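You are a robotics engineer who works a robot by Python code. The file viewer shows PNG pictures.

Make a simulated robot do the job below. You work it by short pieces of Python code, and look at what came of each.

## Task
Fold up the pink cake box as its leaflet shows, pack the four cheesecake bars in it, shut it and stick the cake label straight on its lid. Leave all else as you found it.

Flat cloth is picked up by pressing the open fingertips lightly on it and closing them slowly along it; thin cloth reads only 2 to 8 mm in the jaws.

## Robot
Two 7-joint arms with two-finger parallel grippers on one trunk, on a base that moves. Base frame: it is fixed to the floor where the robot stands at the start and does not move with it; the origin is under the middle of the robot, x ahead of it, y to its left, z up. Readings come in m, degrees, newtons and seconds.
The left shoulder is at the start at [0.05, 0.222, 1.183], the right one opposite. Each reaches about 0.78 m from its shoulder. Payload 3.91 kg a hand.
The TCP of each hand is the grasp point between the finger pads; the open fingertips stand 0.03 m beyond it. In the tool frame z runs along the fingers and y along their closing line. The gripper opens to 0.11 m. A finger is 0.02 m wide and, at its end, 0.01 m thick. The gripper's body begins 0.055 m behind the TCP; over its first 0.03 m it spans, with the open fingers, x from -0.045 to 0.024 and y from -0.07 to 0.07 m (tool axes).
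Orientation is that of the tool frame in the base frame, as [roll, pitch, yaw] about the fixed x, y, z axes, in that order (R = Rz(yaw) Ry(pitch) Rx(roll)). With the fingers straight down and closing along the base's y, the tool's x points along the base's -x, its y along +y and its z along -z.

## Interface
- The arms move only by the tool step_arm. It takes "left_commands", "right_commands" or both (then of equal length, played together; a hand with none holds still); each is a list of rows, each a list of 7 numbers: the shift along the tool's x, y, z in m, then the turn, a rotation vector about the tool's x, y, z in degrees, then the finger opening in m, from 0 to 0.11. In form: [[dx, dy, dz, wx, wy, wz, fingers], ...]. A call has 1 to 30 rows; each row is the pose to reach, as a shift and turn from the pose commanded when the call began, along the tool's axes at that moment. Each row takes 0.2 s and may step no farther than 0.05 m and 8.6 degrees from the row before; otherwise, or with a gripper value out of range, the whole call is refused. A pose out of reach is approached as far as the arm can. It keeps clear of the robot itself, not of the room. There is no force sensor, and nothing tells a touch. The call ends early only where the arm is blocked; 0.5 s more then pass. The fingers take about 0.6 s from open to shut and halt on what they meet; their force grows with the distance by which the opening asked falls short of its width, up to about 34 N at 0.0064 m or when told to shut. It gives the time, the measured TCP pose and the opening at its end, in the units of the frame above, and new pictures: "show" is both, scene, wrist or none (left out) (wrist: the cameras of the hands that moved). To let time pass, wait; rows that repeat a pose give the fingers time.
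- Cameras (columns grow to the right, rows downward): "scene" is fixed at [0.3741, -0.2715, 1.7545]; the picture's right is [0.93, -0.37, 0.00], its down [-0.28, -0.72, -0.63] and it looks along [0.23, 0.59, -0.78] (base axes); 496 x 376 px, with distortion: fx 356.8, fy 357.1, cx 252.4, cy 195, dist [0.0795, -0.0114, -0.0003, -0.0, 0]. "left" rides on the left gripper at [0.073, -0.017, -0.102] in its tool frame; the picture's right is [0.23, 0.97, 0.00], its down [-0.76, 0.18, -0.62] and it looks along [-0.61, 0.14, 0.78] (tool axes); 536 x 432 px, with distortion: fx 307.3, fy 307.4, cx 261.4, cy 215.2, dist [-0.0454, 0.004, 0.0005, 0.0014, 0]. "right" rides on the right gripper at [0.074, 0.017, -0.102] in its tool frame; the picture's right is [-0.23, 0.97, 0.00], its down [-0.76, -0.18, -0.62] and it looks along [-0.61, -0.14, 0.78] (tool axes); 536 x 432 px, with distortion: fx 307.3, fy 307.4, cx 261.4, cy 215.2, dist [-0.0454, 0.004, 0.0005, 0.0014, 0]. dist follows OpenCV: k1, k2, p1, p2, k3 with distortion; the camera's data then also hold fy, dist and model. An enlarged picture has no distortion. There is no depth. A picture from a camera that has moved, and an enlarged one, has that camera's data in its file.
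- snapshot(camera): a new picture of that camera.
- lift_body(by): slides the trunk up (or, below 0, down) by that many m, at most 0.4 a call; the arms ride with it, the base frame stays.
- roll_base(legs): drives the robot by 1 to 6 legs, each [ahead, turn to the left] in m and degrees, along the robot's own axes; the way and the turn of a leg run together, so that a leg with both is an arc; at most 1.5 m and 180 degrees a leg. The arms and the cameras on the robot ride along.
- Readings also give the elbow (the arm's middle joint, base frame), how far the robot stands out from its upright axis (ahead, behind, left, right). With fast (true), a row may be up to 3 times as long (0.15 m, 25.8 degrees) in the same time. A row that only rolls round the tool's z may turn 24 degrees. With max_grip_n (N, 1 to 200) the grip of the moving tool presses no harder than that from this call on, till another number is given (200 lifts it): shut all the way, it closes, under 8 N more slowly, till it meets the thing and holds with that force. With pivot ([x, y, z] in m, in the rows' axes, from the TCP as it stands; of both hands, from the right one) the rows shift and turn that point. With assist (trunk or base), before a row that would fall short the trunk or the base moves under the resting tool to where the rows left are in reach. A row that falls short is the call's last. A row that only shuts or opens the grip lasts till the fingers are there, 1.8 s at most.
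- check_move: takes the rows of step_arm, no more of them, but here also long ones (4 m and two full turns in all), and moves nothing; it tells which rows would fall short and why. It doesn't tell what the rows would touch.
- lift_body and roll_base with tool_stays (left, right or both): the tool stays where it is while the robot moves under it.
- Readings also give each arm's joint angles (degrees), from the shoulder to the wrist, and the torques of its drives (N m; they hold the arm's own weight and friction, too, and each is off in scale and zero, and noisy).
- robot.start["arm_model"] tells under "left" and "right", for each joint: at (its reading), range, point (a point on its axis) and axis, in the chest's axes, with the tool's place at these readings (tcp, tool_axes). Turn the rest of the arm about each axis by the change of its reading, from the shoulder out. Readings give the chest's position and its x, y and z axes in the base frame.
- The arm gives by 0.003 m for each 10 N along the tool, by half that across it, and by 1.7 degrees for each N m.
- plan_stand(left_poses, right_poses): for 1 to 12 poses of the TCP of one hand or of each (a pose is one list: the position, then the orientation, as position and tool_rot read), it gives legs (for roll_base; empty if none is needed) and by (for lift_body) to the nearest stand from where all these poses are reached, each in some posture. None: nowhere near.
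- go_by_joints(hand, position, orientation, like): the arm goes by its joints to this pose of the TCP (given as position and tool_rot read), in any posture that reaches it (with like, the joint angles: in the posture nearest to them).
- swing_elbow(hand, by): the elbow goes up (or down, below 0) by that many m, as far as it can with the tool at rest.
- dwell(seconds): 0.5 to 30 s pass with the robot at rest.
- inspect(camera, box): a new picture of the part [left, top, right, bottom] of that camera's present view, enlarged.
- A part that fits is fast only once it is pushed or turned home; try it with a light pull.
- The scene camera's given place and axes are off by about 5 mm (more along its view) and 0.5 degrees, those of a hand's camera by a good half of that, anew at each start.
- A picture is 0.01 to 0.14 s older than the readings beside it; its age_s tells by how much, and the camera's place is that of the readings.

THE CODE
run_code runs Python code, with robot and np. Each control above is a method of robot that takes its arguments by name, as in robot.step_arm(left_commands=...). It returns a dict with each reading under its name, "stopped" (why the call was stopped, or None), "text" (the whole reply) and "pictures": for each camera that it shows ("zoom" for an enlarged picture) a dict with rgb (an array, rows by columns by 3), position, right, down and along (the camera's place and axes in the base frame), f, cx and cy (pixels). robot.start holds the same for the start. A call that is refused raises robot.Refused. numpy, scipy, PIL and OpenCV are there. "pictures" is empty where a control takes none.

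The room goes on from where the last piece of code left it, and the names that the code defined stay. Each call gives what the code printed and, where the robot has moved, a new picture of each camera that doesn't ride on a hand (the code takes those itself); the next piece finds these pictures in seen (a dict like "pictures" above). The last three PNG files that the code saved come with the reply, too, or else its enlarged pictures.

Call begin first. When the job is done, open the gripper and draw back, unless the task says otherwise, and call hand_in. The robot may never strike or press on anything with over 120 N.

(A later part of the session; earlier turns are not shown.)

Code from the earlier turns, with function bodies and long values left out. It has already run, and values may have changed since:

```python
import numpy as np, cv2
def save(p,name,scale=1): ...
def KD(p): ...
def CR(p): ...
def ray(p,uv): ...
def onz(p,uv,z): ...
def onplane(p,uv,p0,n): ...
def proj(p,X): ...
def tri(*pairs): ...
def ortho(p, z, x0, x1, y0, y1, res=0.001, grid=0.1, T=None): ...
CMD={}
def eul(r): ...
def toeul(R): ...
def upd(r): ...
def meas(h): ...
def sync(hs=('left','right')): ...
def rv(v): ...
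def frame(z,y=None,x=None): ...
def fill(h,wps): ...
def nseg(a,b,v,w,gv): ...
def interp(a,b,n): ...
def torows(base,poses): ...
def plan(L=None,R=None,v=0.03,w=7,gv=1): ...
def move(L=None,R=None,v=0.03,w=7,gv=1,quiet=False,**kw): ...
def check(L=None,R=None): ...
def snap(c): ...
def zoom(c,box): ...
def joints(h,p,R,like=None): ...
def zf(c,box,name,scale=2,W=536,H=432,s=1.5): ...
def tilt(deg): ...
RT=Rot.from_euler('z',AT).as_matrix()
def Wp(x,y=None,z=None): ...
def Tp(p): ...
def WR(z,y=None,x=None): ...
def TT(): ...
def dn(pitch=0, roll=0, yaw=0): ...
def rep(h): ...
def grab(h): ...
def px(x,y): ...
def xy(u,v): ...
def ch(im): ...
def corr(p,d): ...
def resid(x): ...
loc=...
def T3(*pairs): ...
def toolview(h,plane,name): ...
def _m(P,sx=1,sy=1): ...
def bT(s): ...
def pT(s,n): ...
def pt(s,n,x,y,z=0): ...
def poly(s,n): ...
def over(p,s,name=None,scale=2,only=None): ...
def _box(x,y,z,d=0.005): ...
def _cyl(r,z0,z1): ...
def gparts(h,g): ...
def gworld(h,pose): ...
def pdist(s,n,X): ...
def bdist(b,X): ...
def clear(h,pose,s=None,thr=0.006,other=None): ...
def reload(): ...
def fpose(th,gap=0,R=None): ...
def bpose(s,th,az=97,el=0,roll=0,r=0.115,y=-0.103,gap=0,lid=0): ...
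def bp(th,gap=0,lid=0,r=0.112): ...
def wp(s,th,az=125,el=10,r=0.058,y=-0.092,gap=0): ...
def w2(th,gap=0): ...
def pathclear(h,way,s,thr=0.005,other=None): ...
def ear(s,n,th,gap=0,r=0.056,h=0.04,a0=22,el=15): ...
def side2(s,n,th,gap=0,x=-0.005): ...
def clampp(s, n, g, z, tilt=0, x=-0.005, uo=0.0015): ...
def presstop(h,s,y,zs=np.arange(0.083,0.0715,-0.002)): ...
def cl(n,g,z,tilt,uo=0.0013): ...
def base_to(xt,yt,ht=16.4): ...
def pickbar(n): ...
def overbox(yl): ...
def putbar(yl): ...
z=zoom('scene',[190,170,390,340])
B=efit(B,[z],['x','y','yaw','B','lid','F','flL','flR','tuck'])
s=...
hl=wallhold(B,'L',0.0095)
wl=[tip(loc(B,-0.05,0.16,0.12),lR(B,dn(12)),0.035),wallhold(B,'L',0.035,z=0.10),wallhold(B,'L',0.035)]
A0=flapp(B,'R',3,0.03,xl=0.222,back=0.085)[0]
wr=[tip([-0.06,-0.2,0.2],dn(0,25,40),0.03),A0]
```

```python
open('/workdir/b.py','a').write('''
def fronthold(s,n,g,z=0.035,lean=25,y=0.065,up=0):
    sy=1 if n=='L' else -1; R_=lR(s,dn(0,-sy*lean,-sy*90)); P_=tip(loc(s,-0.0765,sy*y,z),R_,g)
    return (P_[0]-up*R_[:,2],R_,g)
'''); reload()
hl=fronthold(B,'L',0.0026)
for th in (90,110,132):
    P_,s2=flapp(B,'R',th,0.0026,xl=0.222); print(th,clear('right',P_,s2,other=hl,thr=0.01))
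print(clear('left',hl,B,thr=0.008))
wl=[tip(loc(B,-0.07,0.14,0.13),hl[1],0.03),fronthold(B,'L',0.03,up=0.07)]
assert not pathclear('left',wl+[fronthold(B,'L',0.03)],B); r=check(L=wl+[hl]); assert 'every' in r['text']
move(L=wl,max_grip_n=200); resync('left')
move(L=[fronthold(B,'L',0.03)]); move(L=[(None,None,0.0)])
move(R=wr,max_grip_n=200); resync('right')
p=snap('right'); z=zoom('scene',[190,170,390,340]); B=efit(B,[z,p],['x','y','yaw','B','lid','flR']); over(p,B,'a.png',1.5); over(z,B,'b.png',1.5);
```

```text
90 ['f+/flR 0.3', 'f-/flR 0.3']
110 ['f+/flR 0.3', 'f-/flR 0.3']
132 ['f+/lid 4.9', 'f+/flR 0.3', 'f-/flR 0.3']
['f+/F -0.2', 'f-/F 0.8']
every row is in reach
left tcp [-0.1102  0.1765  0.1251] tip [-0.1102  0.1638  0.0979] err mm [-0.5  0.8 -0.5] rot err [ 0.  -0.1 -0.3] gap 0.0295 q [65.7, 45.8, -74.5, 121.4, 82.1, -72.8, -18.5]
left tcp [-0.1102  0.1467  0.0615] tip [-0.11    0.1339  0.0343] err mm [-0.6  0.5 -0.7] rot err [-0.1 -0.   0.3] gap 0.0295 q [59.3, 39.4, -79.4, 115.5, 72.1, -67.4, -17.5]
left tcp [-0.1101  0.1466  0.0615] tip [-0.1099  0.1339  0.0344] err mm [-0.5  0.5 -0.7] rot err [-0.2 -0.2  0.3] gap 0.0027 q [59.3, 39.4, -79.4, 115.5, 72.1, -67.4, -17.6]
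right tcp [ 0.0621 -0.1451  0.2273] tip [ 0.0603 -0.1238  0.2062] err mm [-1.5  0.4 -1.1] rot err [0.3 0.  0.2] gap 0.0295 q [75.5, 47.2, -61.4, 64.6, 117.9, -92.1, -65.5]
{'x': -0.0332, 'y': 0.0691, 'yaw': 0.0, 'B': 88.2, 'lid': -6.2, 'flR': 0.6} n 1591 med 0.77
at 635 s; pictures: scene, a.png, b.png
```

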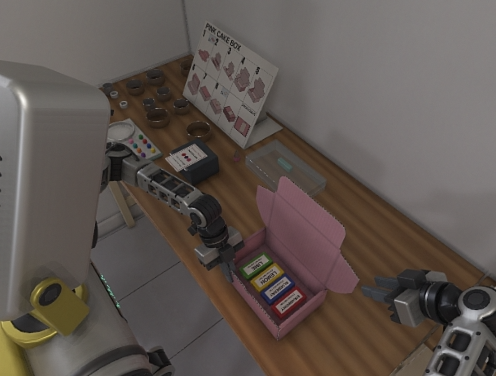

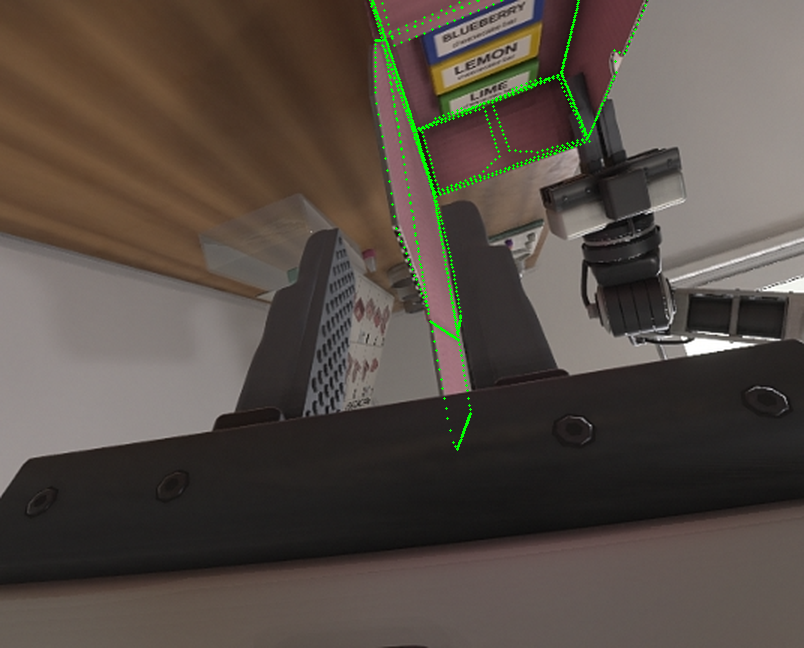

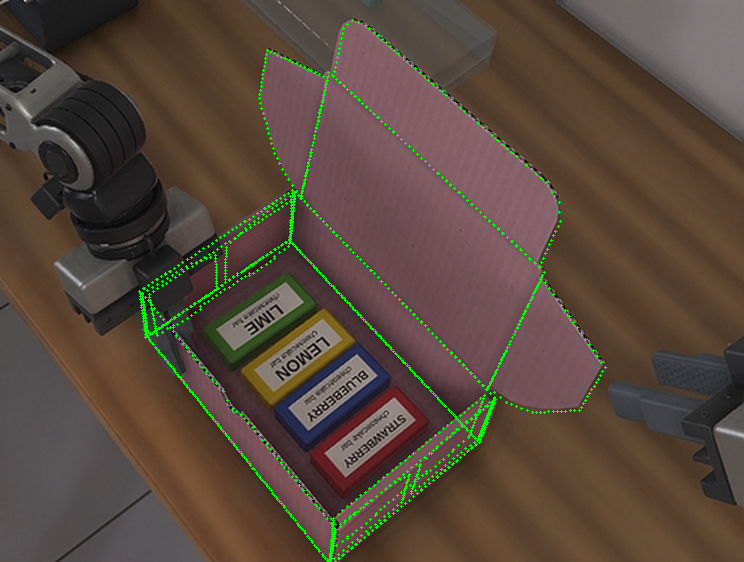

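```python
B.update(B=87,lid=-4.5)
fp=lambda n,th,g,back=0: flapp(B,n,th,g,xl=0.222,back=back)[0]
move(R=[fp('R',1,0.03,0.06),fp('R',1,0.03,0.0)],v=0.012)
move(R=[(None,None,0.0)],max_grip_n=22); rest(); rep('right')
move(R=[fp('R',t,0.0) for t in range(6,91,6)],w=6.1); rep('left')
z=zoom('scene',[190,170,390,340]); Bt=efit(dict(B,flR=88),[z],['x','y','yaw','B','lid','flR']); over(z,Bt,'b.png',1.5);
```

```text
right tcp [ 0.0586 -0.0861  0.1687] tip [ 0.0564 -0.065   0.1476] err mm [ 0.5 -0.3  0.5] rot err [-0.1 -0.2 -0.4] gap 0.0295 q [68.6, 43.2, -62.4, 69.9, 114.5, -83.0, -63.9]
right tcp [ 0.0584 -0.0863  0.1688] tip [ 0.0563 -0.0651  0.1477] err mm [ 0.3 -0.4  0.6] rot err [-0.1 -0.3 -0.5] gap 0.0023 q [68.6, 43.2, -62.4, 70.0, 114.5, -82.9, -63.9]
right tcp [ 0.0584 -0.0863  0.1688] tip [ 0.0563 -0.0651  0.1477] err mm [ 0.3 -0.4  0.6] rot err [-0.1 -0.4 -0.4] gap 0.0024 q [68.5, 43.3, -62.4, 70.0, 114.5, -82.9, -64.0]
right tcp [ 0.012  -0.0372  0.1764] tip [ 0.0303 -0.0371  0.1526] err mm [-0.1  1.5  2.1] rot err [ 0.2 -0.1 -0. ] gap 0.0024 q [71.0, 42.9, -74.3, 120.5, 43.0, -88.1, 72.8]
left tcp [-0.1099  0.1461  0.0615] tip [-0.1097  0.1333  0.0344] err mm [-0.4 -0.1 -0.7] rot err [-0.2 -0.2  0.2] gap 0.0027 q [60.9, 39.5, -81.0, 115.5, 72.9, -66.4, -17.3]
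{'x': -0.0333, 'y': 0.0696, 'yaw': 0.2, 'B': 84.1, 'lid': -1.7, 'flR': 84.4} n 602 med 0.57
at 642 s; pictures: scene, b.png
```

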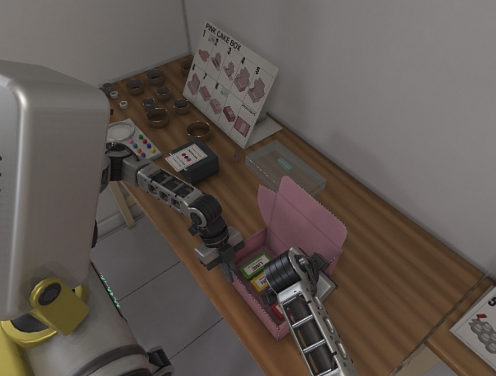

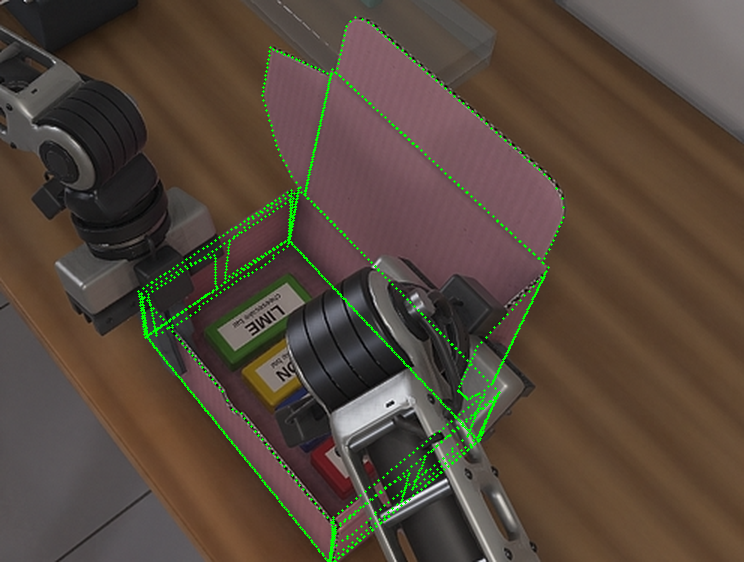

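```python
move(R=[fp('R',t,0.0) for t in (96,102,108,114,120,124,127)],w=6.1); rep('left')
move(R=[fp('R',t,0.0) for t in (120,114,108,102,96,90,86)],w=6.1)
move(R=[(None,None,0.022)]); move(R=[fp('R',86,0.022,0.075)],v=0.015); rest()
p=snap('right'); z=zoom('scene',[190,170,390,340]); Bt=efit(dict(B,flR=85),[z,p],['x','y','yaw','B','lid','flR']); over(p,Bt,'a.png',1.5); over(z,Bt,'b.png',1.5);
```

```text
right tcp [ 0.0221 -0.0085  0.1746] tip [ 0.0361 -0.0212  0.1513] err mm [0.6 1.8 1.6] rot err [ 0.1  0.  -0. ] gap 0.0024 q [78.5, 20.9, -83.0, 101.5, 44.3, -113.5, 105.8]
left tcp [-0.1082  0.1454  0.0623] tip [-0.1081  0.1326  0.0352] err mm [ 1.4 -0.8  0.1] rot err [-0.2 -0.1 -0.2] gap 0.0027 q [60.8, 39.4, -81.1, 115.4, 72.8, -66.2, -17.5]
right tcp [ 0.0134 -0.0424  0.1759] tip [ 0.0317 -0.0409  0.1522] err mm [ 1.2 -0.4  1.6] rot err [ 0.1 -0.2 -0. ] gap 0.0024 q [79.7, 46.7, -84.6, 121.1, 47.2, -79.1, 73.4]
right tcp [ 0.0123 -0.0419  0.1754] tip [ 0.0306 -0.0405  0.1517] err mm [0.1 0.1 1.1] rot err [ 0.  -0.3 -0.6] gap 0.0216 q [79.6, 46.5, -84.6, 120.9, 46.9, -79.3, 73.8]
right tcp [-0.0314 -0.0456  0.2344] tip [-0.0131 -0.0444  0.2106] err mm [2.  0.1 0.7] rot err [-0.2  0.  -0.6] gap 0.0216 q [85.5, 49.4, -78.5, 130.9, 56.6, -89.0, 75.9]
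{'x': -0.0337, 'y': 0.071, 'yaw': 0.0, 'B': 84.1, 'lid': -2.0, 'flR': 84.0} n 745 med 0.55
at 649 s; pictures: scene, a.png, b.png
```

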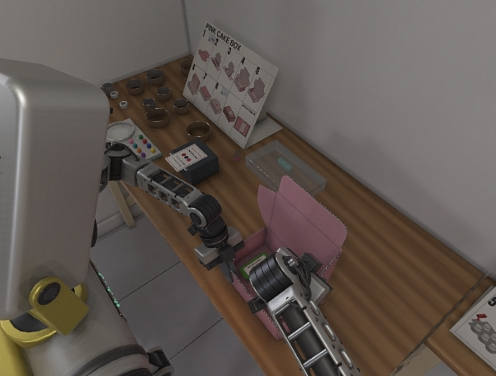

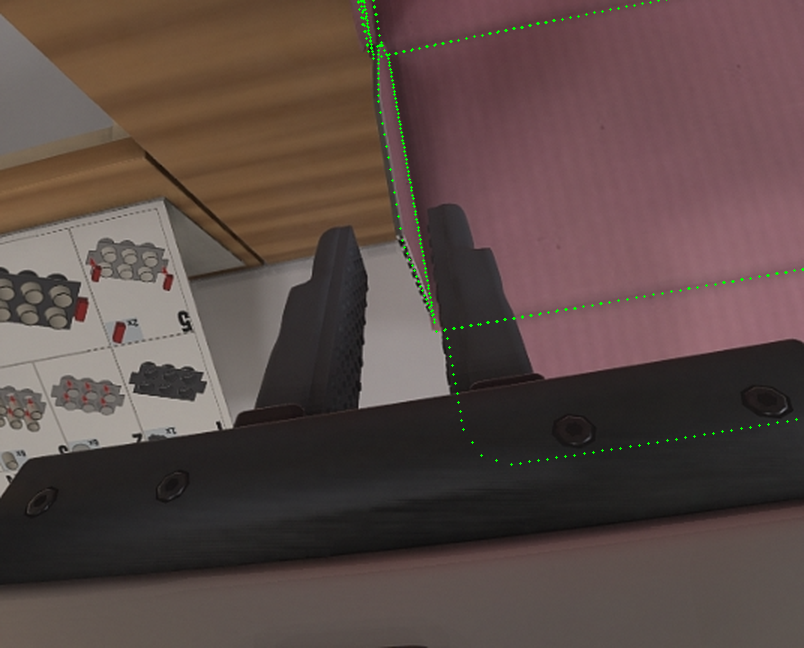

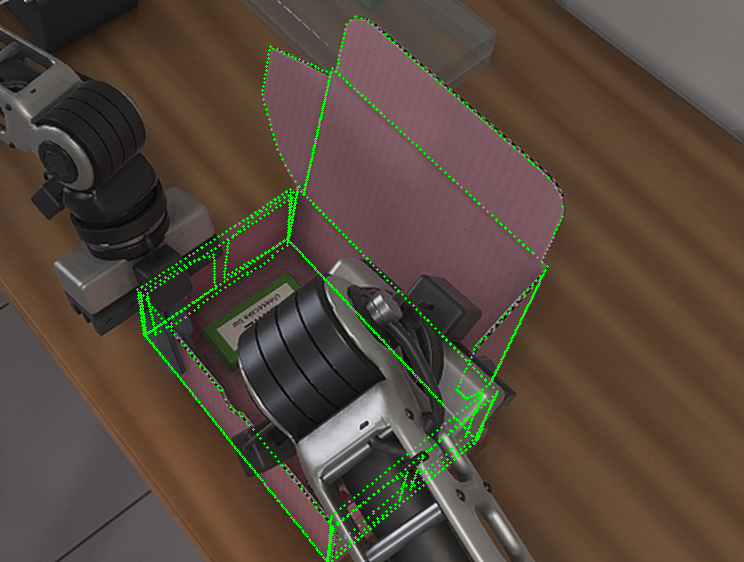

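```python
B.update(B=85,lid=-2.7,flR=84)
r=check(R=[fp('R',84,0.022)]+[fp('R',t,0.0) for t in (100,120,131.5)]); assert 'every' in r['text']
move(R=[fp('R',84,0.022,0.05),fp('R',84,0.022,0.0)],v=0.015); move(R=[(None,None,0.0)]); rest()
move(R=[fp('R',t,0.0) for t in (90,96,102,108,114,120,124,128,131.5)],w=6.1)
move(R=[fp('R',t,0.0) for t in (126,120,114,108,102,96,90)],w=6.1)
move(R=[(None,None,0.022)]); move(R=[fp('R',88,0.022,0.075)],v=0.015); rest()
p=snap('right'); z=zoom('scene',[190,170,390,340]); Bt=efit(dict(B,flR=88),[z,p],['x','y','yaw','B','lid','flR']); over(p,Bt,'a.png',1.5);
```

```text
every row is in reach
right tcp [ 0.0155 -0.0446  0.1747] tip [ 0.0336 -0.0424  0.1509] err mm [ 0.3 -1.   0.5] rot err [-0.  -0.1 -0.2] gap 0.0216 q [78.0, 47.5, -82.5, 120.2, 47.8, -77.7, 69.7]
right tcp [ 0.0161 -0.0424  0.1764] tip [ 0.0342 -0.0401  0.1526] err mm [0.8 1.3 2.2] rot err [ 0.2 -0.1  0.1] gap 0.0024 q [77.9, 47.4, -82.4, 120.2, 47.8, -77.5, 69.6]
right tcp [ 0.0284 -0.0074  0.1743] tip [ 0.0412 -0.0216  0.1512] err mm [ 1.6 -0.   1.7] rot err [-0.2 -0.  -0.2] gap 0.0025 q [86.3, 18.6, -91.2, 97.1, 53.0, -110.8, 112.7]
right tcp [ 0.0152 -0.0391  0.1759] tip [ 0.0335 -0.0391  0.1522] err mm [ 0.2 -0.4  1.7] rot err [-0.  -0.4 -0.1] gap 0.0025 q [89.3, 44.0, -94.3, 119.8, 49.9, -78.3, 81.4]
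right tcp [ 0.0173 -0.039   0.1761] tip [ 0.0355 -0.0391  0.1523] err mm [ 2.3 -0.3  1.9] rot err [-0.3 -0.1 -0.1] gap 0.0216 q [89.4, 43.9, -94.3, 119.4, 50.3, -78.6, 80.9]
right tcp [-0.0282 -0.0424  0.2348] tip [-0.01   -0.0419  0.2109] err mm [ 2.2 -0.1  0.9] rot err [-0.3 -0.  -0.6] gap 0.0216 q [95.6, 47.8, -88.0, 129.7, 60.0, -86.3, 81.2]
{'x': -0.0343, 'y': 0.0698, 'yaw': 0.2, 'B': 82.9, 'lid': -0.7, 'flR': 90.5} n 760 med 0.75
at 659 s; pictures: scene, a.png
```

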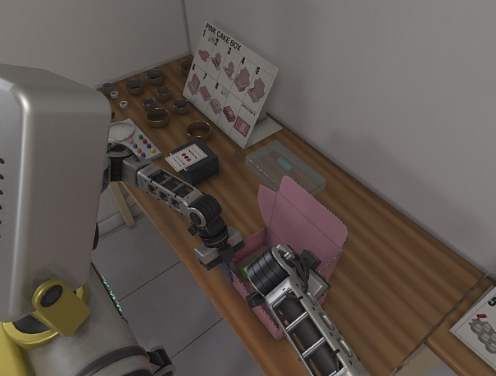

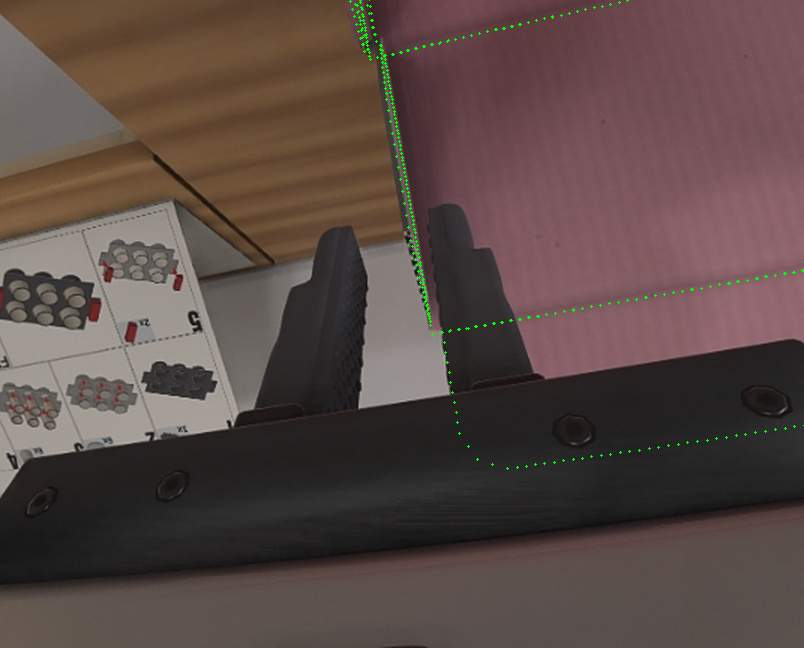

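```python
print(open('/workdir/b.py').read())
print(B); print(Bt)
p=zoom('scene',[170,130,410,350]); save(p,'s0',1)
```

```text
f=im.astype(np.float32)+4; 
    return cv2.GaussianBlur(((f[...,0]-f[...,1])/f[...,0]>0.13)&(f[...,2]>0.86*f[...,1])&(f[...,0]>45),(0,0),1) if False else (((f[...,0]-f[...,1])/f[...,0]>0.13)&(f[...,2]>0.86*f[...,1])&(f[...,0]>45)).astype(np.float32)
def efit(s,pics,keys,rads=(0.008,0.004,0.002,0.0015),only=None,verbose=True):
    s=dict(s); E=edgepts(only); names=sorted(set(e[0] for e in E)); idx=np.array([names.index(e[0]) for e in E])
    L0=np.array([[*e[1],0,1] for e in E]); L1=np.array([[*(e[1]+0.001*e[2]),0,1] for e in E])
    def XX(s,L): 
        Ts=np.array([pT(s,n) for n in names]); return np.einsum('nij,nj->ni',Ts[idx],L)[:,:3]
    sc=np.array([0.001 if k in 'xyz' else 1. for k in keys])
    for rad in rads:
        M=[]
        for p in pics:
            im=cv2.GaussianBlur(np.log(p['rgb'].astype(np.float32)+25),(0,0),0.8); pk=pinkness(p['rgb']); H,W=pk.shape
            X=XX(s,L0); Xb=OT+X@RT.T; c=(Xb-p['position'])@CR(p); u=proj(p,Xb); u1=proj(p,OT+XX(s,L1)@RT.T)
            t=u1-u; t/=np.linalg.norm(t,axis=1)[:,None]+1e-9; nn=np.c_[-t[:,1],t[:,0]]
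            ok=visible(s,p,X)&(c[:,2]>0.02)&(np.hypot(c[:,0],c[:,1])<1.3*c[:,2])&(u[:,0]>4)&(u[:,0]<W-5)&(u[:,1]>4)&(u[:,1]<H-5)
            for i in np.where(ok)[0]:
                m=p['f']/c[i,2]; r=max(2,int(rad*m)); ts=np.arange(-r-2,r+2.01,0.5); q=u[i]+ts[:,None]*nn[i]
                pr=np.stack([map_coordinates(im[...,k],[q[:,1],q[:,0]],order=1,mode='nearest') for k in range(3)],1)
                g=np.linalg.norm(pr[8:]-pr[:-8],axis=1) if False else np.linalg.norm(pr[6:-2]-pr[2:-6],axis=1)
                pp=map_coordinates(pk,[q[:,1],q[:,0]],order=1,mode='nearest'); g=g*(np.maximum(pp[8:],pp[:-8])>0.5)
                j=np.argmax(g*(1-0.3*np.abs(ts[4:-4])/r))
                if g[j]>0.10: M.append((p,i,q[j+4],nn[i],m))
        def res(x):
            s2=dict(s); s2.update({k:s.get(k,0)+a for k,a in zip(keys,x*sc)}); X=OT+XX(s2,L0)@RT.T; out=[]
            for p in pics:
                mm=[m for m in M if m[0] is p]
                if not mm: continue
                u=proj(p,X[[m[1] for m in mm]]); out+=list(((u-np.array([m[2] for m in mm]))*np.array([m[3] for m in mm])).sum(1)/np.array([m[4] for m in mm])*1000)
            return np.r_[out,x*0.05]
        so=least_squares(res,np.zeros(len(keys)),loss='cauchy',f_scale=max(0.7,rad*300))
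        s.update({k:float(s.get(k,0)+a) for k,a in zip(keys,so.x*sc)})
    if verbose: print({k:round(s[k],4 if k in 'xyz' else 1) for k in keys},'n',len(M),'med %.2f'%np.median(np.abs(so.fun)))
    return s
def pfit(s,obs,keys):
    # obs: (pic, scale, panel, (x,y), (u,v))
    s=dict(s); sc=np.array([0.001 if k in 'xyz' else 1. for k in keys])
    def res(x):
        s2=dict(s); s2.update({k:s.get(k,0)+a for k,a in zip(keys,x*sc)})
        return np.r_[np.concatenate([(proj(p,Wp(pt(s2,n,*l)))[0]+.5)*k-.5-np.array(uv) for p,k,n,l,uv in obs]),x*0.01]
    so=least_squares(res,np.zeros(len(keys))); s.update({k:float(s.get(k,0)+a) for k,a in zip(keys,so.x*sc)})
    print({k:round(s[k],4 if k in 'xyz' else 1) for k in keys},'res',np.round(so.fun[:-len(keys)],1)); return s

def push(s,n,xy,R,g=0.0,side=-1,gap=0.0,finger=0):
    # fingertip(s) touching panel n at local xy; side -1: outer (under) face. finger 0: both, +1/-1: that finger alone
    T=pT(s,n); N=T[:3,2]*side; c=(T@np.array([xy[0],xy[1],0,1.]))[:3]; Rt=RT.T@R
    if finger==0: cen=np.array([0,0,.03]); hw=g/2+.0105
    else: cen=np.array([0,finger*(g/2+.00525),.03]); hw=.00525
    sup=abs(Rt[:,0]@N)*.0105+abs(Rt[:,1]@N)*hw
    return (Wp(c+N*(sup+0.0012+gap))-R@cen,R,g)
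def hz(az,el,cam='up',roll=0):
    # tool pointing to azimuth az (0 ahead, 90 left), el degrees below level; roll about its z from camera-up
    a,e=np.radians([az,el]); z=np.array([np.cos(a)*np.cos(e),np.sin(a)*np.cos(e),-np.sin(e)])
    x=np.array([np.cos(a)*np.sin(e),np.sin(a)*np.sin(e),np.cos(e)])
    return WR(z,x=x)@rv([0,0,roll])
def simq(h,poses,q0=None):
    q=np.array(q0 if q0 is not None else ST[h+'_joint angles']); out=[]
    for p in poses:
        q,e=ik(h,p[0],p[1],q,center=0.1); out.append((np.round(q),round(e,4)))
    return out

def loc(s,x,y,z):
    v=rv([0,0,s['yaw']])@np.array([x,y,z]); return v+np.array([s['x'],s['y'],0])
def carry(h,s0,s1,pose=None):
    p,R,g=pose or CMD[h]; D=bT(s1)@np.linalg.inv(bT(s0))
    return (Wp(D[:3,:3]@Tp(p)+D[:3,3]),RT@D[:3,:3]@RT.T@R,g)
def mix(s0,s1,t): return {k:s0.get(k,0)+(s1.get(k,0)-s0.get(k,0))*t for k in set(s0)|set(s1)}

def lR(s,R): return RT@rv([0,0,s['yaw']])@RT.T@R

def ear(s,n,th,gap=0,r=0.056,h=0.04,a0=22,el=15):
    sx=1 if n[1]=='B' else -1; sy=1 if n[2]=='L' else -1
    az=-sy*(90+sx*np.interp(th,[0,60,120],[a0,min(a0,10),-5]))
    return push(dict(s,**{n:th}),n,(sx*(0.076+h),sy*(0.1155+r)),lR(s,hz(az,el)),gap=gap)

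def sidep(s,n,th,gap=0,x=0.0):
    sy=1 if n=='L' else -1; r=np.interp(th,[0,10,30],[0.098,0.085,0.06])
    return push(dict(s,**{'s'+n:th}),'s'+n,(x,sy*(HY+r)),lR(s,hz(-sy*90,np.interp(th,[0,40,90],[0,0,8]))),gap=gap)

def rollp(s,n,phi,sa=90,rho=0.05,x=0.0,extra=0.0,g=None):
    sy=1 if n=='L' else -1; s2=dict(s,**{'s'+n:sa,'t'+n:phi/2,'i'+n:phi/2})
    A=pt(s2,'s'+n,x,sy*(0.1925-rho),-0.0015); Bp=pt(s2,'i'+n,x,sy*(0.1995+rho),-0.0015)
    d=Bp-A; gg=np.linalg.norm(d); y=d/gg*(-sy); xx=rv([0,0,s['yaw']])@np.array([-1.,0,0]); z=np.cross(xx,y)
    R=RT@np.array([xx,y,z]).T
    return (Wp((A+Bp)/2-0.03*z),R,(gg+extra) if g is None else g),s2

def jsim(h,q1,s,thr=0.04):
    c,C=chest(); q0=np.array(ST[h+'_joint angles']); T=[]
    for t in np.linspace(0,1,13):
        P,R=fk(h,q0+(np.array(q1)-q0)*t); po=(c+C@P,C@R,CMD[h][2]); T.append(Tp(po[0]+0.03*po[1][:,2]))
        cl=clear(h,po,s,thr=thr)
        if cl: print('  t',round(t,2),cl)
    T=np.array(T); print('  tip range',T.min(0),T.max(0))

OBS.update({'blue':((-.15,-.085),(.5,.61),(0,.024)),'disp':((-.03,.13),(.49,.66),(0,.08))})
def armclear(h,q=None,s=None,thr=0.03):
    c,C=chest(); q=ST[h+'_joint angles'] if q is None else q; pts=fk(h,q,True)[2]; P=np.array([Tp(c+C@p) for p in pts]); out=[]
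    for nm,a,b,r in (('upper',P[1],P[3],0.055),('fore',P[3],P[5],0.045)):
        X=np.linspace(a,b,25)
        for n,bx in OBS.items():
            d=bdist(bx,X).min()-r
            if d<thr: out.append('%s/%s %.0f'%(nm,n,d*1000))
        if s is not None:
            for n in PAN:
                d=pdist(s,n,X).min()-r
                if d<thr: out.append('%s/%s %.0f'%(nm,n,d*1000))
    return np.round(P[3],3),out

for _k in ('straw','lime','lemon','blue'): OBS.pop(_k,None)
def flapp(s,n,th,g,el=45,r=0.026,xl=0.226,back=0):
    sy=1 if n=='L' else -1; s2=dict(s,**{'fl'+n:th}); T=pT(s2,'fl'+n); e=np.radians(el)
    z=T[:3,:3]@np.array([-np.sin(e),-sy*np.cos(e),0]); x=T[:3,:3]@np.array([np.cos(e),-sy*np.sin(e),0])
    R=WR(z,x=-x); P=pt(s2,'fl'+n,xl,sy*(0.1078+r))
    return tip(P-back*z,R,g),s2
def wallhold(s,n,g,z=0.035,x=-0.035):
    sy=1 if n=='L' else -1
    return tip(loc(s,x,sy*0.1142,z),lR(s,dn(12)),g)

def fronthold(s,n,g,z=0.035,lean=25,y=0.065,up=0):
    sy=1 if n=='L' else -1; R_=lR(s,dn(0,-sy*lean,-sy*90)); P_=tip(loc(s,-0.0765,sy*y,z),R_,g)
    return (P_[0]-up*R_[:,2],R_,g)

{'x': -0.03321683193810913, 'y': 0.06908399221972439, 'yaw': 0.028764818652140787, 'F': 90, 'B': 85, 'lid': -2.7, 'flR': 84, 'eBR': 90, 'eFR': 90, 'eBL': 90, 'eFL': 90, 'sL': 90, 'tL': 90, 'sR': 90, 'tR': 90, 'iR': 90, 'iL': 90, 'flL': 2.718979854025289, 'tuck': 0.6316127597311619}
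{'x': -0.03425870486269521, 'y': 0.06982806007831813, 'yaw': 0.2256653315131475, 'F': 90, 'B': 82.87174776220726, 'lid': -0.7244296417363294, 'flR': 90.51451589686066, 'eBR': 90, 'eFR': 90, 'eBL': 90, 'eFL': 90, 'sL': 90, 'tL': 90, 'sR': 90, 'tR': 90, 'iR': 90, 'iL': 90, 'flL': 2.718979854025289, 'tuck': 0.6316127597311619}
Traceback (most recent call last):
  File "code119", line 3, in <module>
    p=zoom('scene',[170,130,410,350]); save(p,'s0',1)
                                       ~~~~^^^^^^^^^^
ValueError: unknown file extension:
at 659 s; pictures: 801_zoom.png
```

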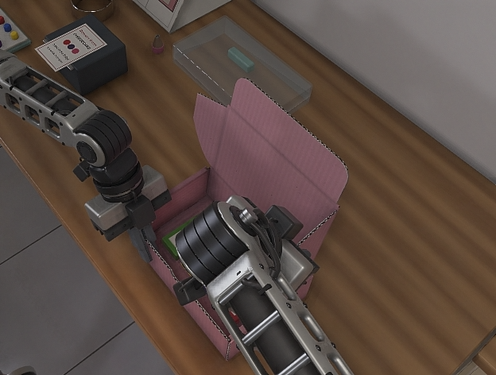

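```python
B=dict(Bt,B=84.5,lid=-2,flR=89)
rep('left'); rep('right')
for y in (0.065,0.05):
  for lean in (25,15):
    P1=fronthold(B,'R',0.03,up=0.09,y=y,lean=lean); P2=fronthold(B,'R',0.03,y=y,lean=lean)
    print(y,lean,simq('right',[P1,P2]))
    print(clear('right',P1,B,other=CMD['left']),clear('right',P2,B,other=CMD['left']))
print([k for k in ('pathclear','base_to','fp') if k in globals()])
t=open('/workdir/m.py').read(); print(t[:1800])
```

```text
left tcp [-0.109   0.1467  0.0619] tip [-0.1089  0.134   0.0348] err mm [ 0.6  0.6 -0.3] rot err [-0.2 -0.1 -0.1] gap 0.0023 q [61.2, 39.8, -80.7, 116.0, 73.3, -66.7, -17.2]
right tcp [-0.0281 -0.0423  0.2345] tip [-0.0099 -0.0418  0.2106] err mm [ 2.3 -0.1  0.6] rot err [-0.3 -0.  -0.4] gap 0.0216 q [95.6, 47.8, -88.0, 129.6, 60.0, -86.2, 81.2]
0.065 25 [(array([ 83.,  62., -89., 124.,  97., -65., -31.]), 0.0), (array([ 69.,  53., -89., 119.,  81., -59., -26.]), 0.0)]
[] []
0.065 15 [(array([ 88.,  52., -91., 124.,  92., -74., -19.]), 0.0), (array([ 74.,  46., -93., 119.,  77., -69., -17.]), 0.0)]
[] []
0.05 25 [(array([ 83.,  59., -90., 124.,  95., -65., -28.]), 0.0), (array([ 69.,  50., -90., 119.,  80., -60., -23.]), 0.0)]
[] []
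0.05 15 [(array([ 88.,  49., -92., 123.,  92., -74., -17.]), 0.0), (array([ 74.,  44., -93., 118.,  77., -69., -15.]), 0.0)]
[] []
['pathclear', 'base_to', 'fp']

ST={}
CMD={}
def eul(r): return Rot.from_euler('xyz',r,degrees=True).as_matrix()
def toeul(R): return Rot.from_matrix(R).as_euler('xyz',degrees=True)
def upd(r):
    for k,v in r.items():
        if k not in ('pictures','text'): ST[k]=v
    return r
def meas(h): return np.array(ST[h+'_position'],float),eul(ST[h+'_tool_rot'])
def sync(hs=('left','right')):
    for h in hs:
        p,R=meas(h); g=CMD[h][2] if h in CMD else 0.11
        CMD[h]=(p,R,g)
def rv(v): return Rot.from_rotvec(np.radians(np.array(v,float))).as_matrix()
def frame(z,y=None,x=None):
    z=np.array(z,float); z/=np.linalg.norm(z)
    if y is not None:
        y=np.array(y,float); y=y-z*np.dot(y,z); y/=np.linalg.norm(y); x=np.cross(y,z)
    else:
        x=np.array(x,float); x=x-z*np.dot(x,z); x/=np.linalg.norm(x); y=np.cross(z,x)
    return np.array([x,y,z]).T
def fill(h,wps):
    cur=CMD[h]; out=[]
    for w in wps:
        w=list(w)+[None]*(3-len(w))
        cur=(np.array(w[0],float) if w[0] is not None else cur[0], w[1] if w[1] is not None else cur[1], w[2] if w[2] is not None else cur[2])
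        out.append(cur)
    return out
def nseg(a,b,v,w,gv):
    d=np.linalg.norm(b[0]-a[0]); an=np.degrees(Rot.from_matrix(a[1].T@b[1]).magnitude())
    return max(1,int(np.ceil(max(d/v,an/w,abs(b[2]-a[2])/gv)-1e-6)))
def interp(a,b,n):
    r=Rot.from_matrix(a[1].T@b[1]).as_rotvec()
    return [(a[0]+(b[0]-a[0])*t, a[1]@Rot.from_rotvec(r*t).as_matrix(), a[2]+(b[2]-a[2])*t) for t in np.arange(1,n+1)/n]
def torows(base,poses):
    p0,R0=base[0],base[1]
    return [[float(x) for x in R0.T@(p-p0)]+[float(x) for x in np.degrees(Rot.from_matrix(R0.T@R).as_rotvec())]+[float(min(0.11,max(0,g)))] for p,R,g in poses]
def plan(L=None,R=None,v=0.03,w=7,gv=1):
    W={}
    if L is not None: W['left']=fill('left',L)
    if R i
at 659 s; pictures: none, as the robot has not moved
```

```python
P1=fronthold(B,'R',0.03,up=0.09); P2=fronthold(B,'R',0.03)
way=interp(CMD['right'],P1,8)
for w_ in way: 
    c_=clear('right',w_,B,thr=0.015,other=CMD['left'])
    if c_: print(c_)
check(R=[P1,P2])
print([ (list(q),e) for q,e in simq('right',way)])
```

```text
every row is in reach
[([np.float64(94.0), np.float64(53.0), np.float64(-88.0), np.float64(132.0), np.float64(61.0), np.float64(-79.0), np.float64(69.0)], 0.0), ([np.float64(90.0), np.float64(57.0), np.float64(-86.0), np.float64(133.0), np.float64(64.0), np.float64(-73.0), np.float64(56.0)], 0.0), ([np.float64(87.0), np.float64(60.0), np.float64(-84.0), np.float64(133.0), np.float64(68.0), np.float64(-69.0), np.float64(41.0)], 0.0), ([np.float64(83.0), np.float64(62.0), np.float64(-82.0), np.float64(132.0), np.float64(73.0), np.float64(-66.0), np.float64(26.0)], 0.0), ([np.float64(80.0), np.float64(63.0), np.float64(-80.0), np.float64(131.0), np.float64(79.0), np.float64(-65.0), np.float64(11.0)], 0.0), ([np.float64(77.0), np.float64(63.0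), np.float64(-79.0), np.float64(129.0), np.float64(85.0), np.float64(-65.0), np.float64(-4.0)], 0.0), ([np.float64(74.0), np.float64(63.0), np.float64(-78.0), np.float64(126.0), np.float64(90.0), np.float64(-67.0), np.float64(-18.0)], 0.0), ([np.float64(72.0), np.float64(61.0), np.float64(-77.0), np.float64(124.0), np.float64(94.0), np.float64(-71.0), np.float64(-30.0)], 0.0)]
at 659 s; pictures: scene
```

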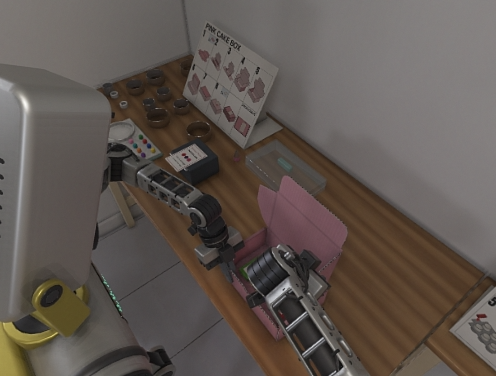

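```python
move(R=[P1],v=0.025,w=7)
pr=snap('right'); ps=zoom('scene',[190,170,390,340])
Bt=efit(B,[pr,ps],['x','y','yaw','B','lid','flR','F'])
over(pr,Bt,'a.png',1.6); over(ps,Bt,'b.png',1.6)
```

```text
right tcp [-0.1095 -0.0467  0.1443] tip [-0.1096 -0.0339  0.1171] err mm [ 0.8 -0.5  0.5] rot err [ 0.1  0.2 -0.1] gap 0.0294 q [83.9, 61.5, -91.3, 123.8, 96.4, -64.2, -30.6]
{'x': -0.0343, 'y': 0.0688, 'yaw': -0.2, 'B': 84.4, 'lid': -2.8, 'flR': 91.4, 'F': 91.8} n 1220 med 0.59
at 662 s; pictures: scene, a.png, b.png
```

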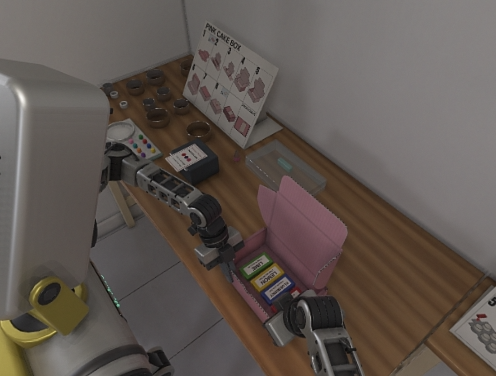

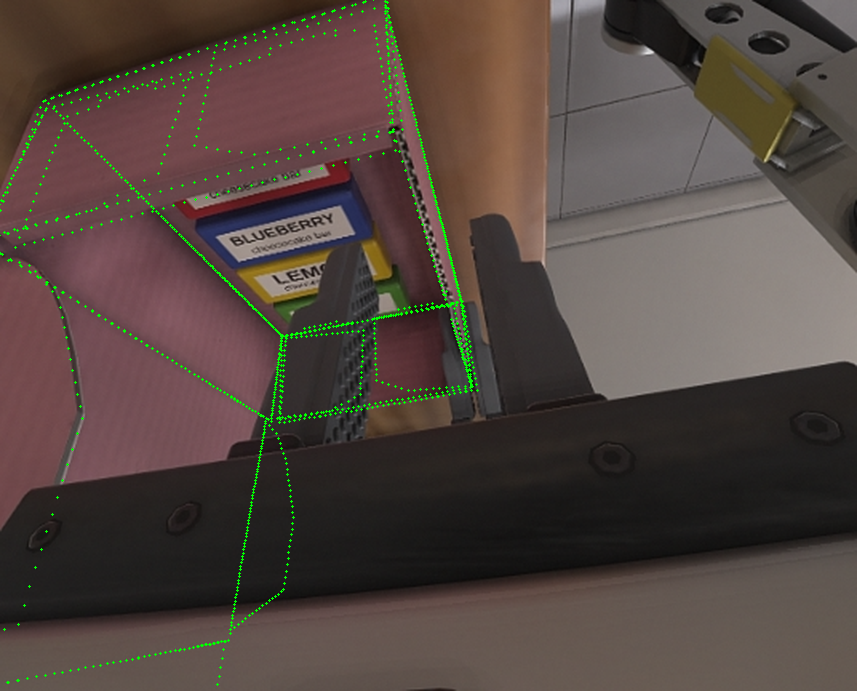

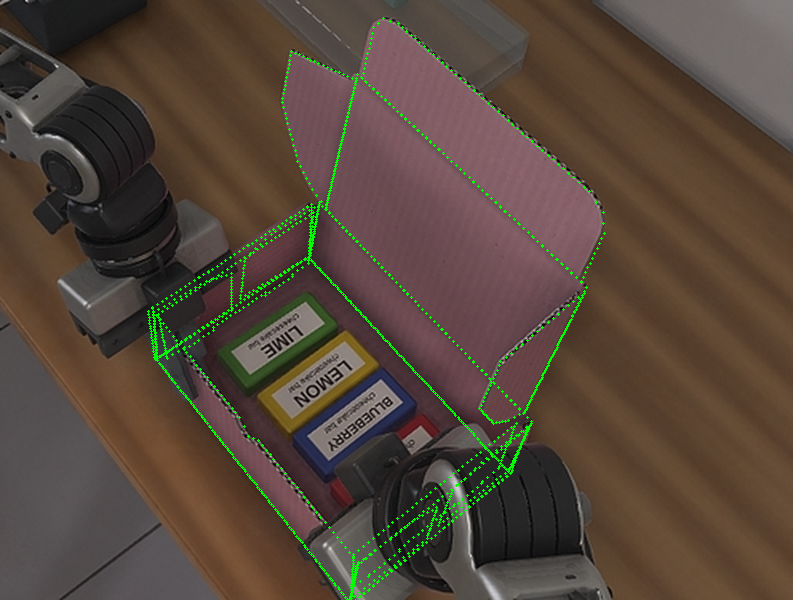

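```python
B=dict(B,x=-0.0338,y=0.0692,yaw=0.0,B=84.4,lid=-2.8,flR=90)
move(R=[fronthold(B,'R',0.024,up=0.05),fronthold(B,'R',0.024)],v=0.015)
move(R=[(None,None,0.0)],max_grip_n=200); rest(0.5); rep('right')
move(L=[(None,None,0.024)]); 
move(L=[fronthold(B,'L',0.024,up=0.09)],v=0.02)
print(fp('L',2,0.03,0.085))
import dis
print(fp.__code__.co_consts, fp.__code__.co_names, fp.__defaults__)
```

```text
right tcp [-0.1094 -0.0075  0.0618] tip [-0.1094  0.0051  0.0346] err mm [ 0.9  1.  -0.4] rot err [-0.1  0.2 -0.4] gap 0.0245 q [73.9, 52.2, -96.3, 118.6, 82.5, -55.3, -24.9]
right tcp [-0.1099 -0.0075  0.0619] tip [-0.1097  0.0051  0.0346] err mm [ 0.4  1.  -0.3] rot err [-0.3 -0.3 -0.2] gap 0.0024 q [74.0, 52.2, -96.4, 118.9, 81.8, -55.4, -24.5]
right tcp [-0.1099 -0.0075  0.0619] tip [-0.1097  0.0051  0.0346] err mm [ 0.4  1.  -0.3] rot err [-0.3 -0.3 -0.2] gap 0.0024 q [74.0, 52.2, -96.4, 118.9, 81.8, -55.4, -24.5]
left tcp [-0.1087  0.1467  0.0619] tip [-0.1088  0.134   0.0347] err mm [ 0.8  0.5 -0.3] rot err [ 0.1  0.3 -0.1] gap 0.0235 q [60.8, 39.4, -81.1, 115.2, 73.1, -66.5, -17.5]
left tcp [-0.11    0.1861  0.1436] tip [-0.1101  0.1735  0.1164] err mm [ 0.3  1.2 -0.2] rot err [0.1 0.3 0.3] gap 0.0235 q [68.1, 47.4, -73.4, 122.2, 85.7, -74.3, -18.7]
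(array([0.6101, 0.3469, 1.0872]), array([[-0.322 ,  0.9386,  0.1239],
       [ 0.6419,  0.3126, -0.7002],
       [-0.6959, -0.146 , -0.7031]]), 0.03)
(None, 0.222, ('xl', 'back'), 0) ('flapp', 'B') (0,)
at 667 s; pictures: scene
```

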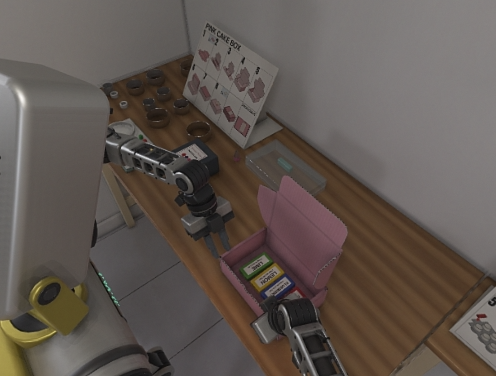

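```python
np.set_printoptions(precision=4,suppress=True,linewidth=170)
A0=fp('L',2,0.03,0.085)
print(Tp(A0[0]+0.03*A0[1][:,2]), RT.T@A0[1])
mid=tip([-0.06,0.27,0.22],interp(CMD['left'],A0,2)[0][1],0.03)
way=interp(CMD['left'],mid,4)+interp(mid,A0,4)+[fp('L',2,0.03,0.04),fp('L',2,0.03,0)]
for w_,(q,e) in zip(way,simq('left',way)): print(q,e,clear('left',w_,B,thr=0.01,other=CMD['right']),armclear('left',q,B)[1])
q0=simq('left',way)[-1][0]
ths=[2,20,40,60,80,100,120,132]
wy=[flapp(B,'L',t,0.0,xl=0.222) for t in ths]
for t,(w_,s2),(q,e) in zip(ths,wy,simq('left',[w[0] for w in wy],q0)): print(t,q,e,clear('left',w_,s2,thr=0.008,other=CMD['right']),armclear('left',q,s2)[1])
```

```text
[0.0657 0.2631 0.2066] [[-0.1277  0.9887 -0.0789]
 [ 0.7067  0.0349 -0.7067]
 [-0.6959 -0.146  -0.7031]]
[ 71.  52. -71. 121.  94. -74. -25.] 0.0 [] []
[ 73.  56. -69. 117. 102. -75. -31.] 0.0 [] []
[ 75.  59. -67. 113. 108. -78. -37.] 0.0 [] []
[ 76.  61. -65. 108. 114. -82. -41.] 0.0 [] []
[ 76.  57. -65.  99. 115. -82. -45.] 0.0 [] []
[ 75.  52. -64.  90. 115. -84. -49.] 0.0 [] []
[ 75.  47. -63.  79. 116. -86. -54.] 0.0 [] []
[ 75.  40. -61.  67. 115. -88. -59.] 0.0 [] []
[ 71.  38. -61.  70. 112. -84. -57.] 0.0 [] []
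[ 67.  35. -60.  71. 109. -80. -56.] 0.0 [] []
2 [ 67.  35. -59.  71. 108. -81. -56.] 0.0 ['f+/flL -1.0', 'f-/flL -1.0'] []
20 [ 64.  43. -60.  90.  98. -67. -30.] 0.0 ['f+/flL -1.0', 'f-/flL -1.0'] []
40 [ 65.  47. -65. 105.  79. -60.   5.] 0.0 ['f+/flL -1.0', 'f-/flL -1.0'] []
60 [ 68.  44. -70. 114.  57. -68.  40.] 0.0 ['f+/flL -1.0', 'f-/flL -1.0'] []
80 [ 74.  36. -77. 116.  46. -83.  68.] 0.0 ['f+/flL -1.0', 'f-/flL -1.0'] []
100 [ 84.  24. -89. 109.  48. -94.  92.] 0.0 ['f+/flL -1.0', 'f-/flL -1.0'] []
120 [  94.   12. -101.   96.   60.  -99.  112.] 0.0 ['f+/flL -1.0', 'f-/flL -1.0'] []
132 [  99.    4. -108.   86.   70.  -99.  121.] 0.0 ['f+/flL -1.0', 'f-/lid 5.8', 'f-/flL -1.0'] []
at 667 s; pictures: none, as the robot has not moved
```

```python
print(AM['left']['range'])
check(L=[mid,A0,fp('L',2,0.03,0)]+[fp('L',t,0.0) for t in range(10,135,10)])
move(L=[mid,A0],v=0.025)
pl=snap('left'); ps=zoom('scene',[190,150,390,340])
Bt=efit(B,[pl,ps],['x','y','yaw','B','lid','flR','flL','tuck'])
over(pl,Bt,'a.png',1.6); over(ps,Bt,'b.png',1.6)
```

```text
[[-66.0, 170.0], [-23.0, 147.0], [-147.0, 147.0], [2.0, 144.0], [-164.0, 164.0], [-115.0, 115.0], [-172.0, 172.0]]
every row is in reach
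left tcp [0.0671 0.2838 0.2276] tip [0.0646 0.2627 0.2065] err mm [-1.1 -0.4 -0.1] rot err [ 0.1 -0.  -0.1] gap 0.0297 q [75.0, 40.1, -60.5, 66.7, 114.7, -89.0, -58.6]
{'x': -0.0334, 'y': 0.0691, 'yaw': 0.1, 'B': 87.1, 'lid': -6.8, 'flR': 90.8, 'flL': -0.6, 'tuck': 1.8} n 1593 med 0.76
at 670 s; pictures: scene, a.png, b.png
```

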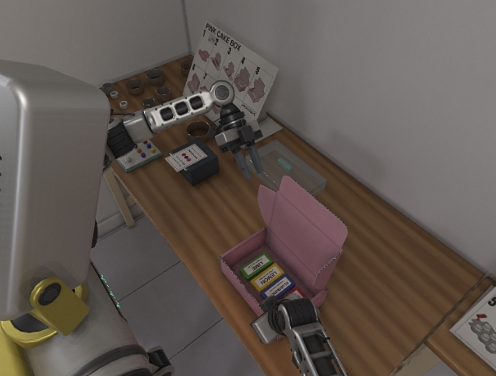

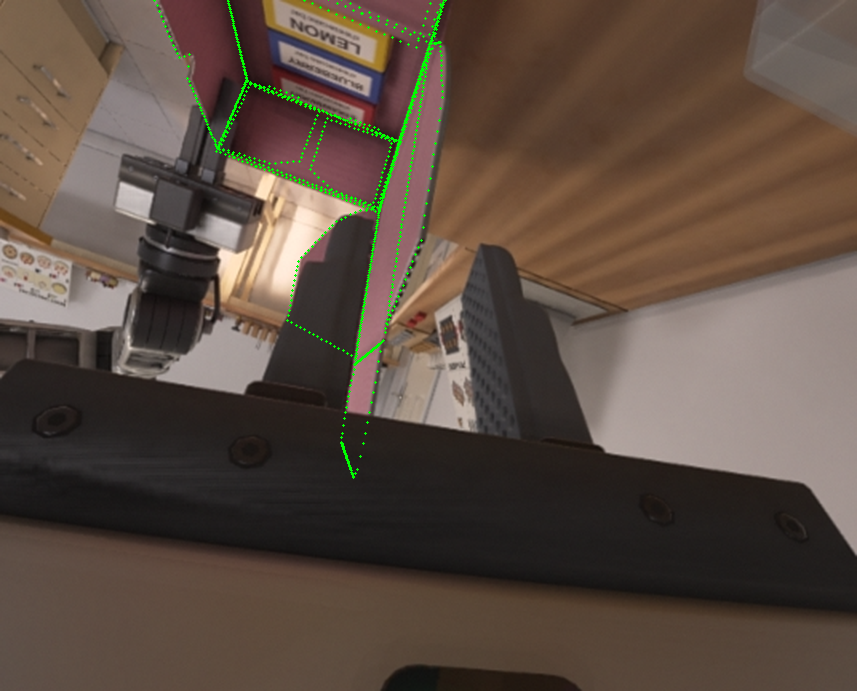

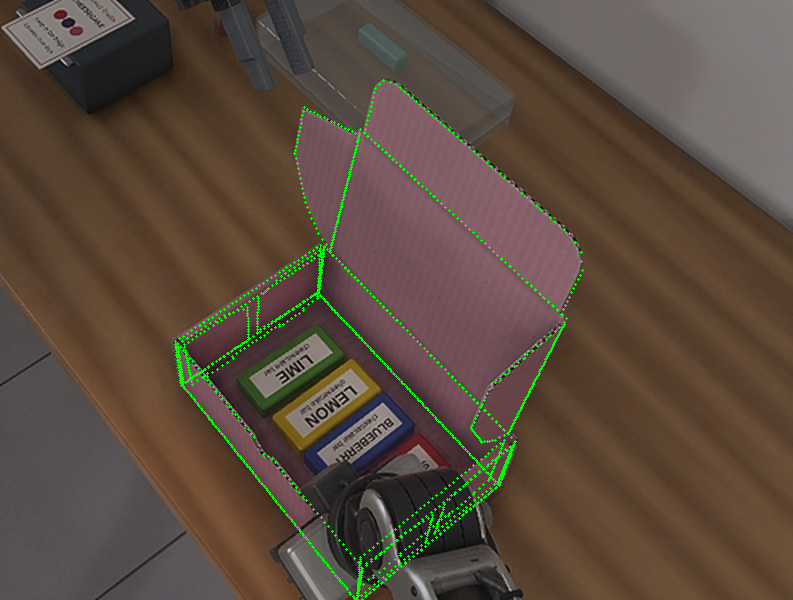

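```python
B=dict(B,x=-0.0336,y=0.0691,yaw=0.1,B=86.5,lid=-5.8,flL=0,tuck=1.5)
move(L=[fp('L',0,0.03,0.04),fp('L',0,0.03,0)],v=0.015)
move(L=[(None,None,0.0)],max_grip_n=22); rest(0.5); rep('left')
move(L=[fp('L',t,0.0) for t in range(6,61,6)],w=6.5); rep('right')
B['flL']=60
pl=snap('left'); ps=zoom('scene',[190,150,390,340])
Bt=efit(B,[pl,ps],['x','y','yaw','B','lid','flR','flL','tuck'])
over(pl,Bt,'a.png',1.6); over(ps,Bt,'b.png',1.6)
```

```text
left tcp [0.0608 0.226  0.1679] tip [0.0574 0.2048 0.147 ] err mm [-0.9  1.8  0.3] rot err [-0.  -0.1  0. ] gap 0.0297 q [68.3, 34.6, -62.5, 68.6, 111.2, -81.1, -58.7]
left tcp [0.0612 0.2262 0.1677] tip [0.0579 0.205  0.1468] err mm [-0.5  2.   0.1] rot err [-0.  -0.2  0.1] gap 0.0025 q [68.2, 34.7, -62.5, 68.7, 111.1, -80.9, -58.7]
left tcp [0.0621 0.2256 0.1674] tip [0.0589 0.2044 0.1464] err mm [ 0.4  1.4 -0.2] rot err [ 0.1 -0.2  0.3] gap 0.0025 q [68.4, 34.6, -62.5, 68.7, 111.0, -81.0, -58.5]
left tcp [0.0217 0.2006 0.1743] tip [0.0365 0.19   0.1505] err mm [0.3 0.  0. ] rot err [-0.2 -0.2 -0.1] gap 0.0025 q [71.8, 45.1, -74.6, 113.8, 59.4, -65.1, 41.2]
right tcp [-0.1086 -0.0086  0.0628] tip [-0.1085  0.0041  0.0356] err mm [ 1.7 -0.1  0.6] rot err [-0.1 -0.3 -0.1] gap 0.0024 q [73.6, 52.2, -96.5, 118.5, 81.8, -54.9, -25.2]
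{'x': -0.0334, 'y': 0.0705, 'yaw': -0.6, 'B': 84.9, 'lid': -4.6, 'flR': 89.4, 'flL': 63.2, 'tuck': 1.1} n 1076 med 0.68
at 676 s; pictures: scene, a.png, b.png
```

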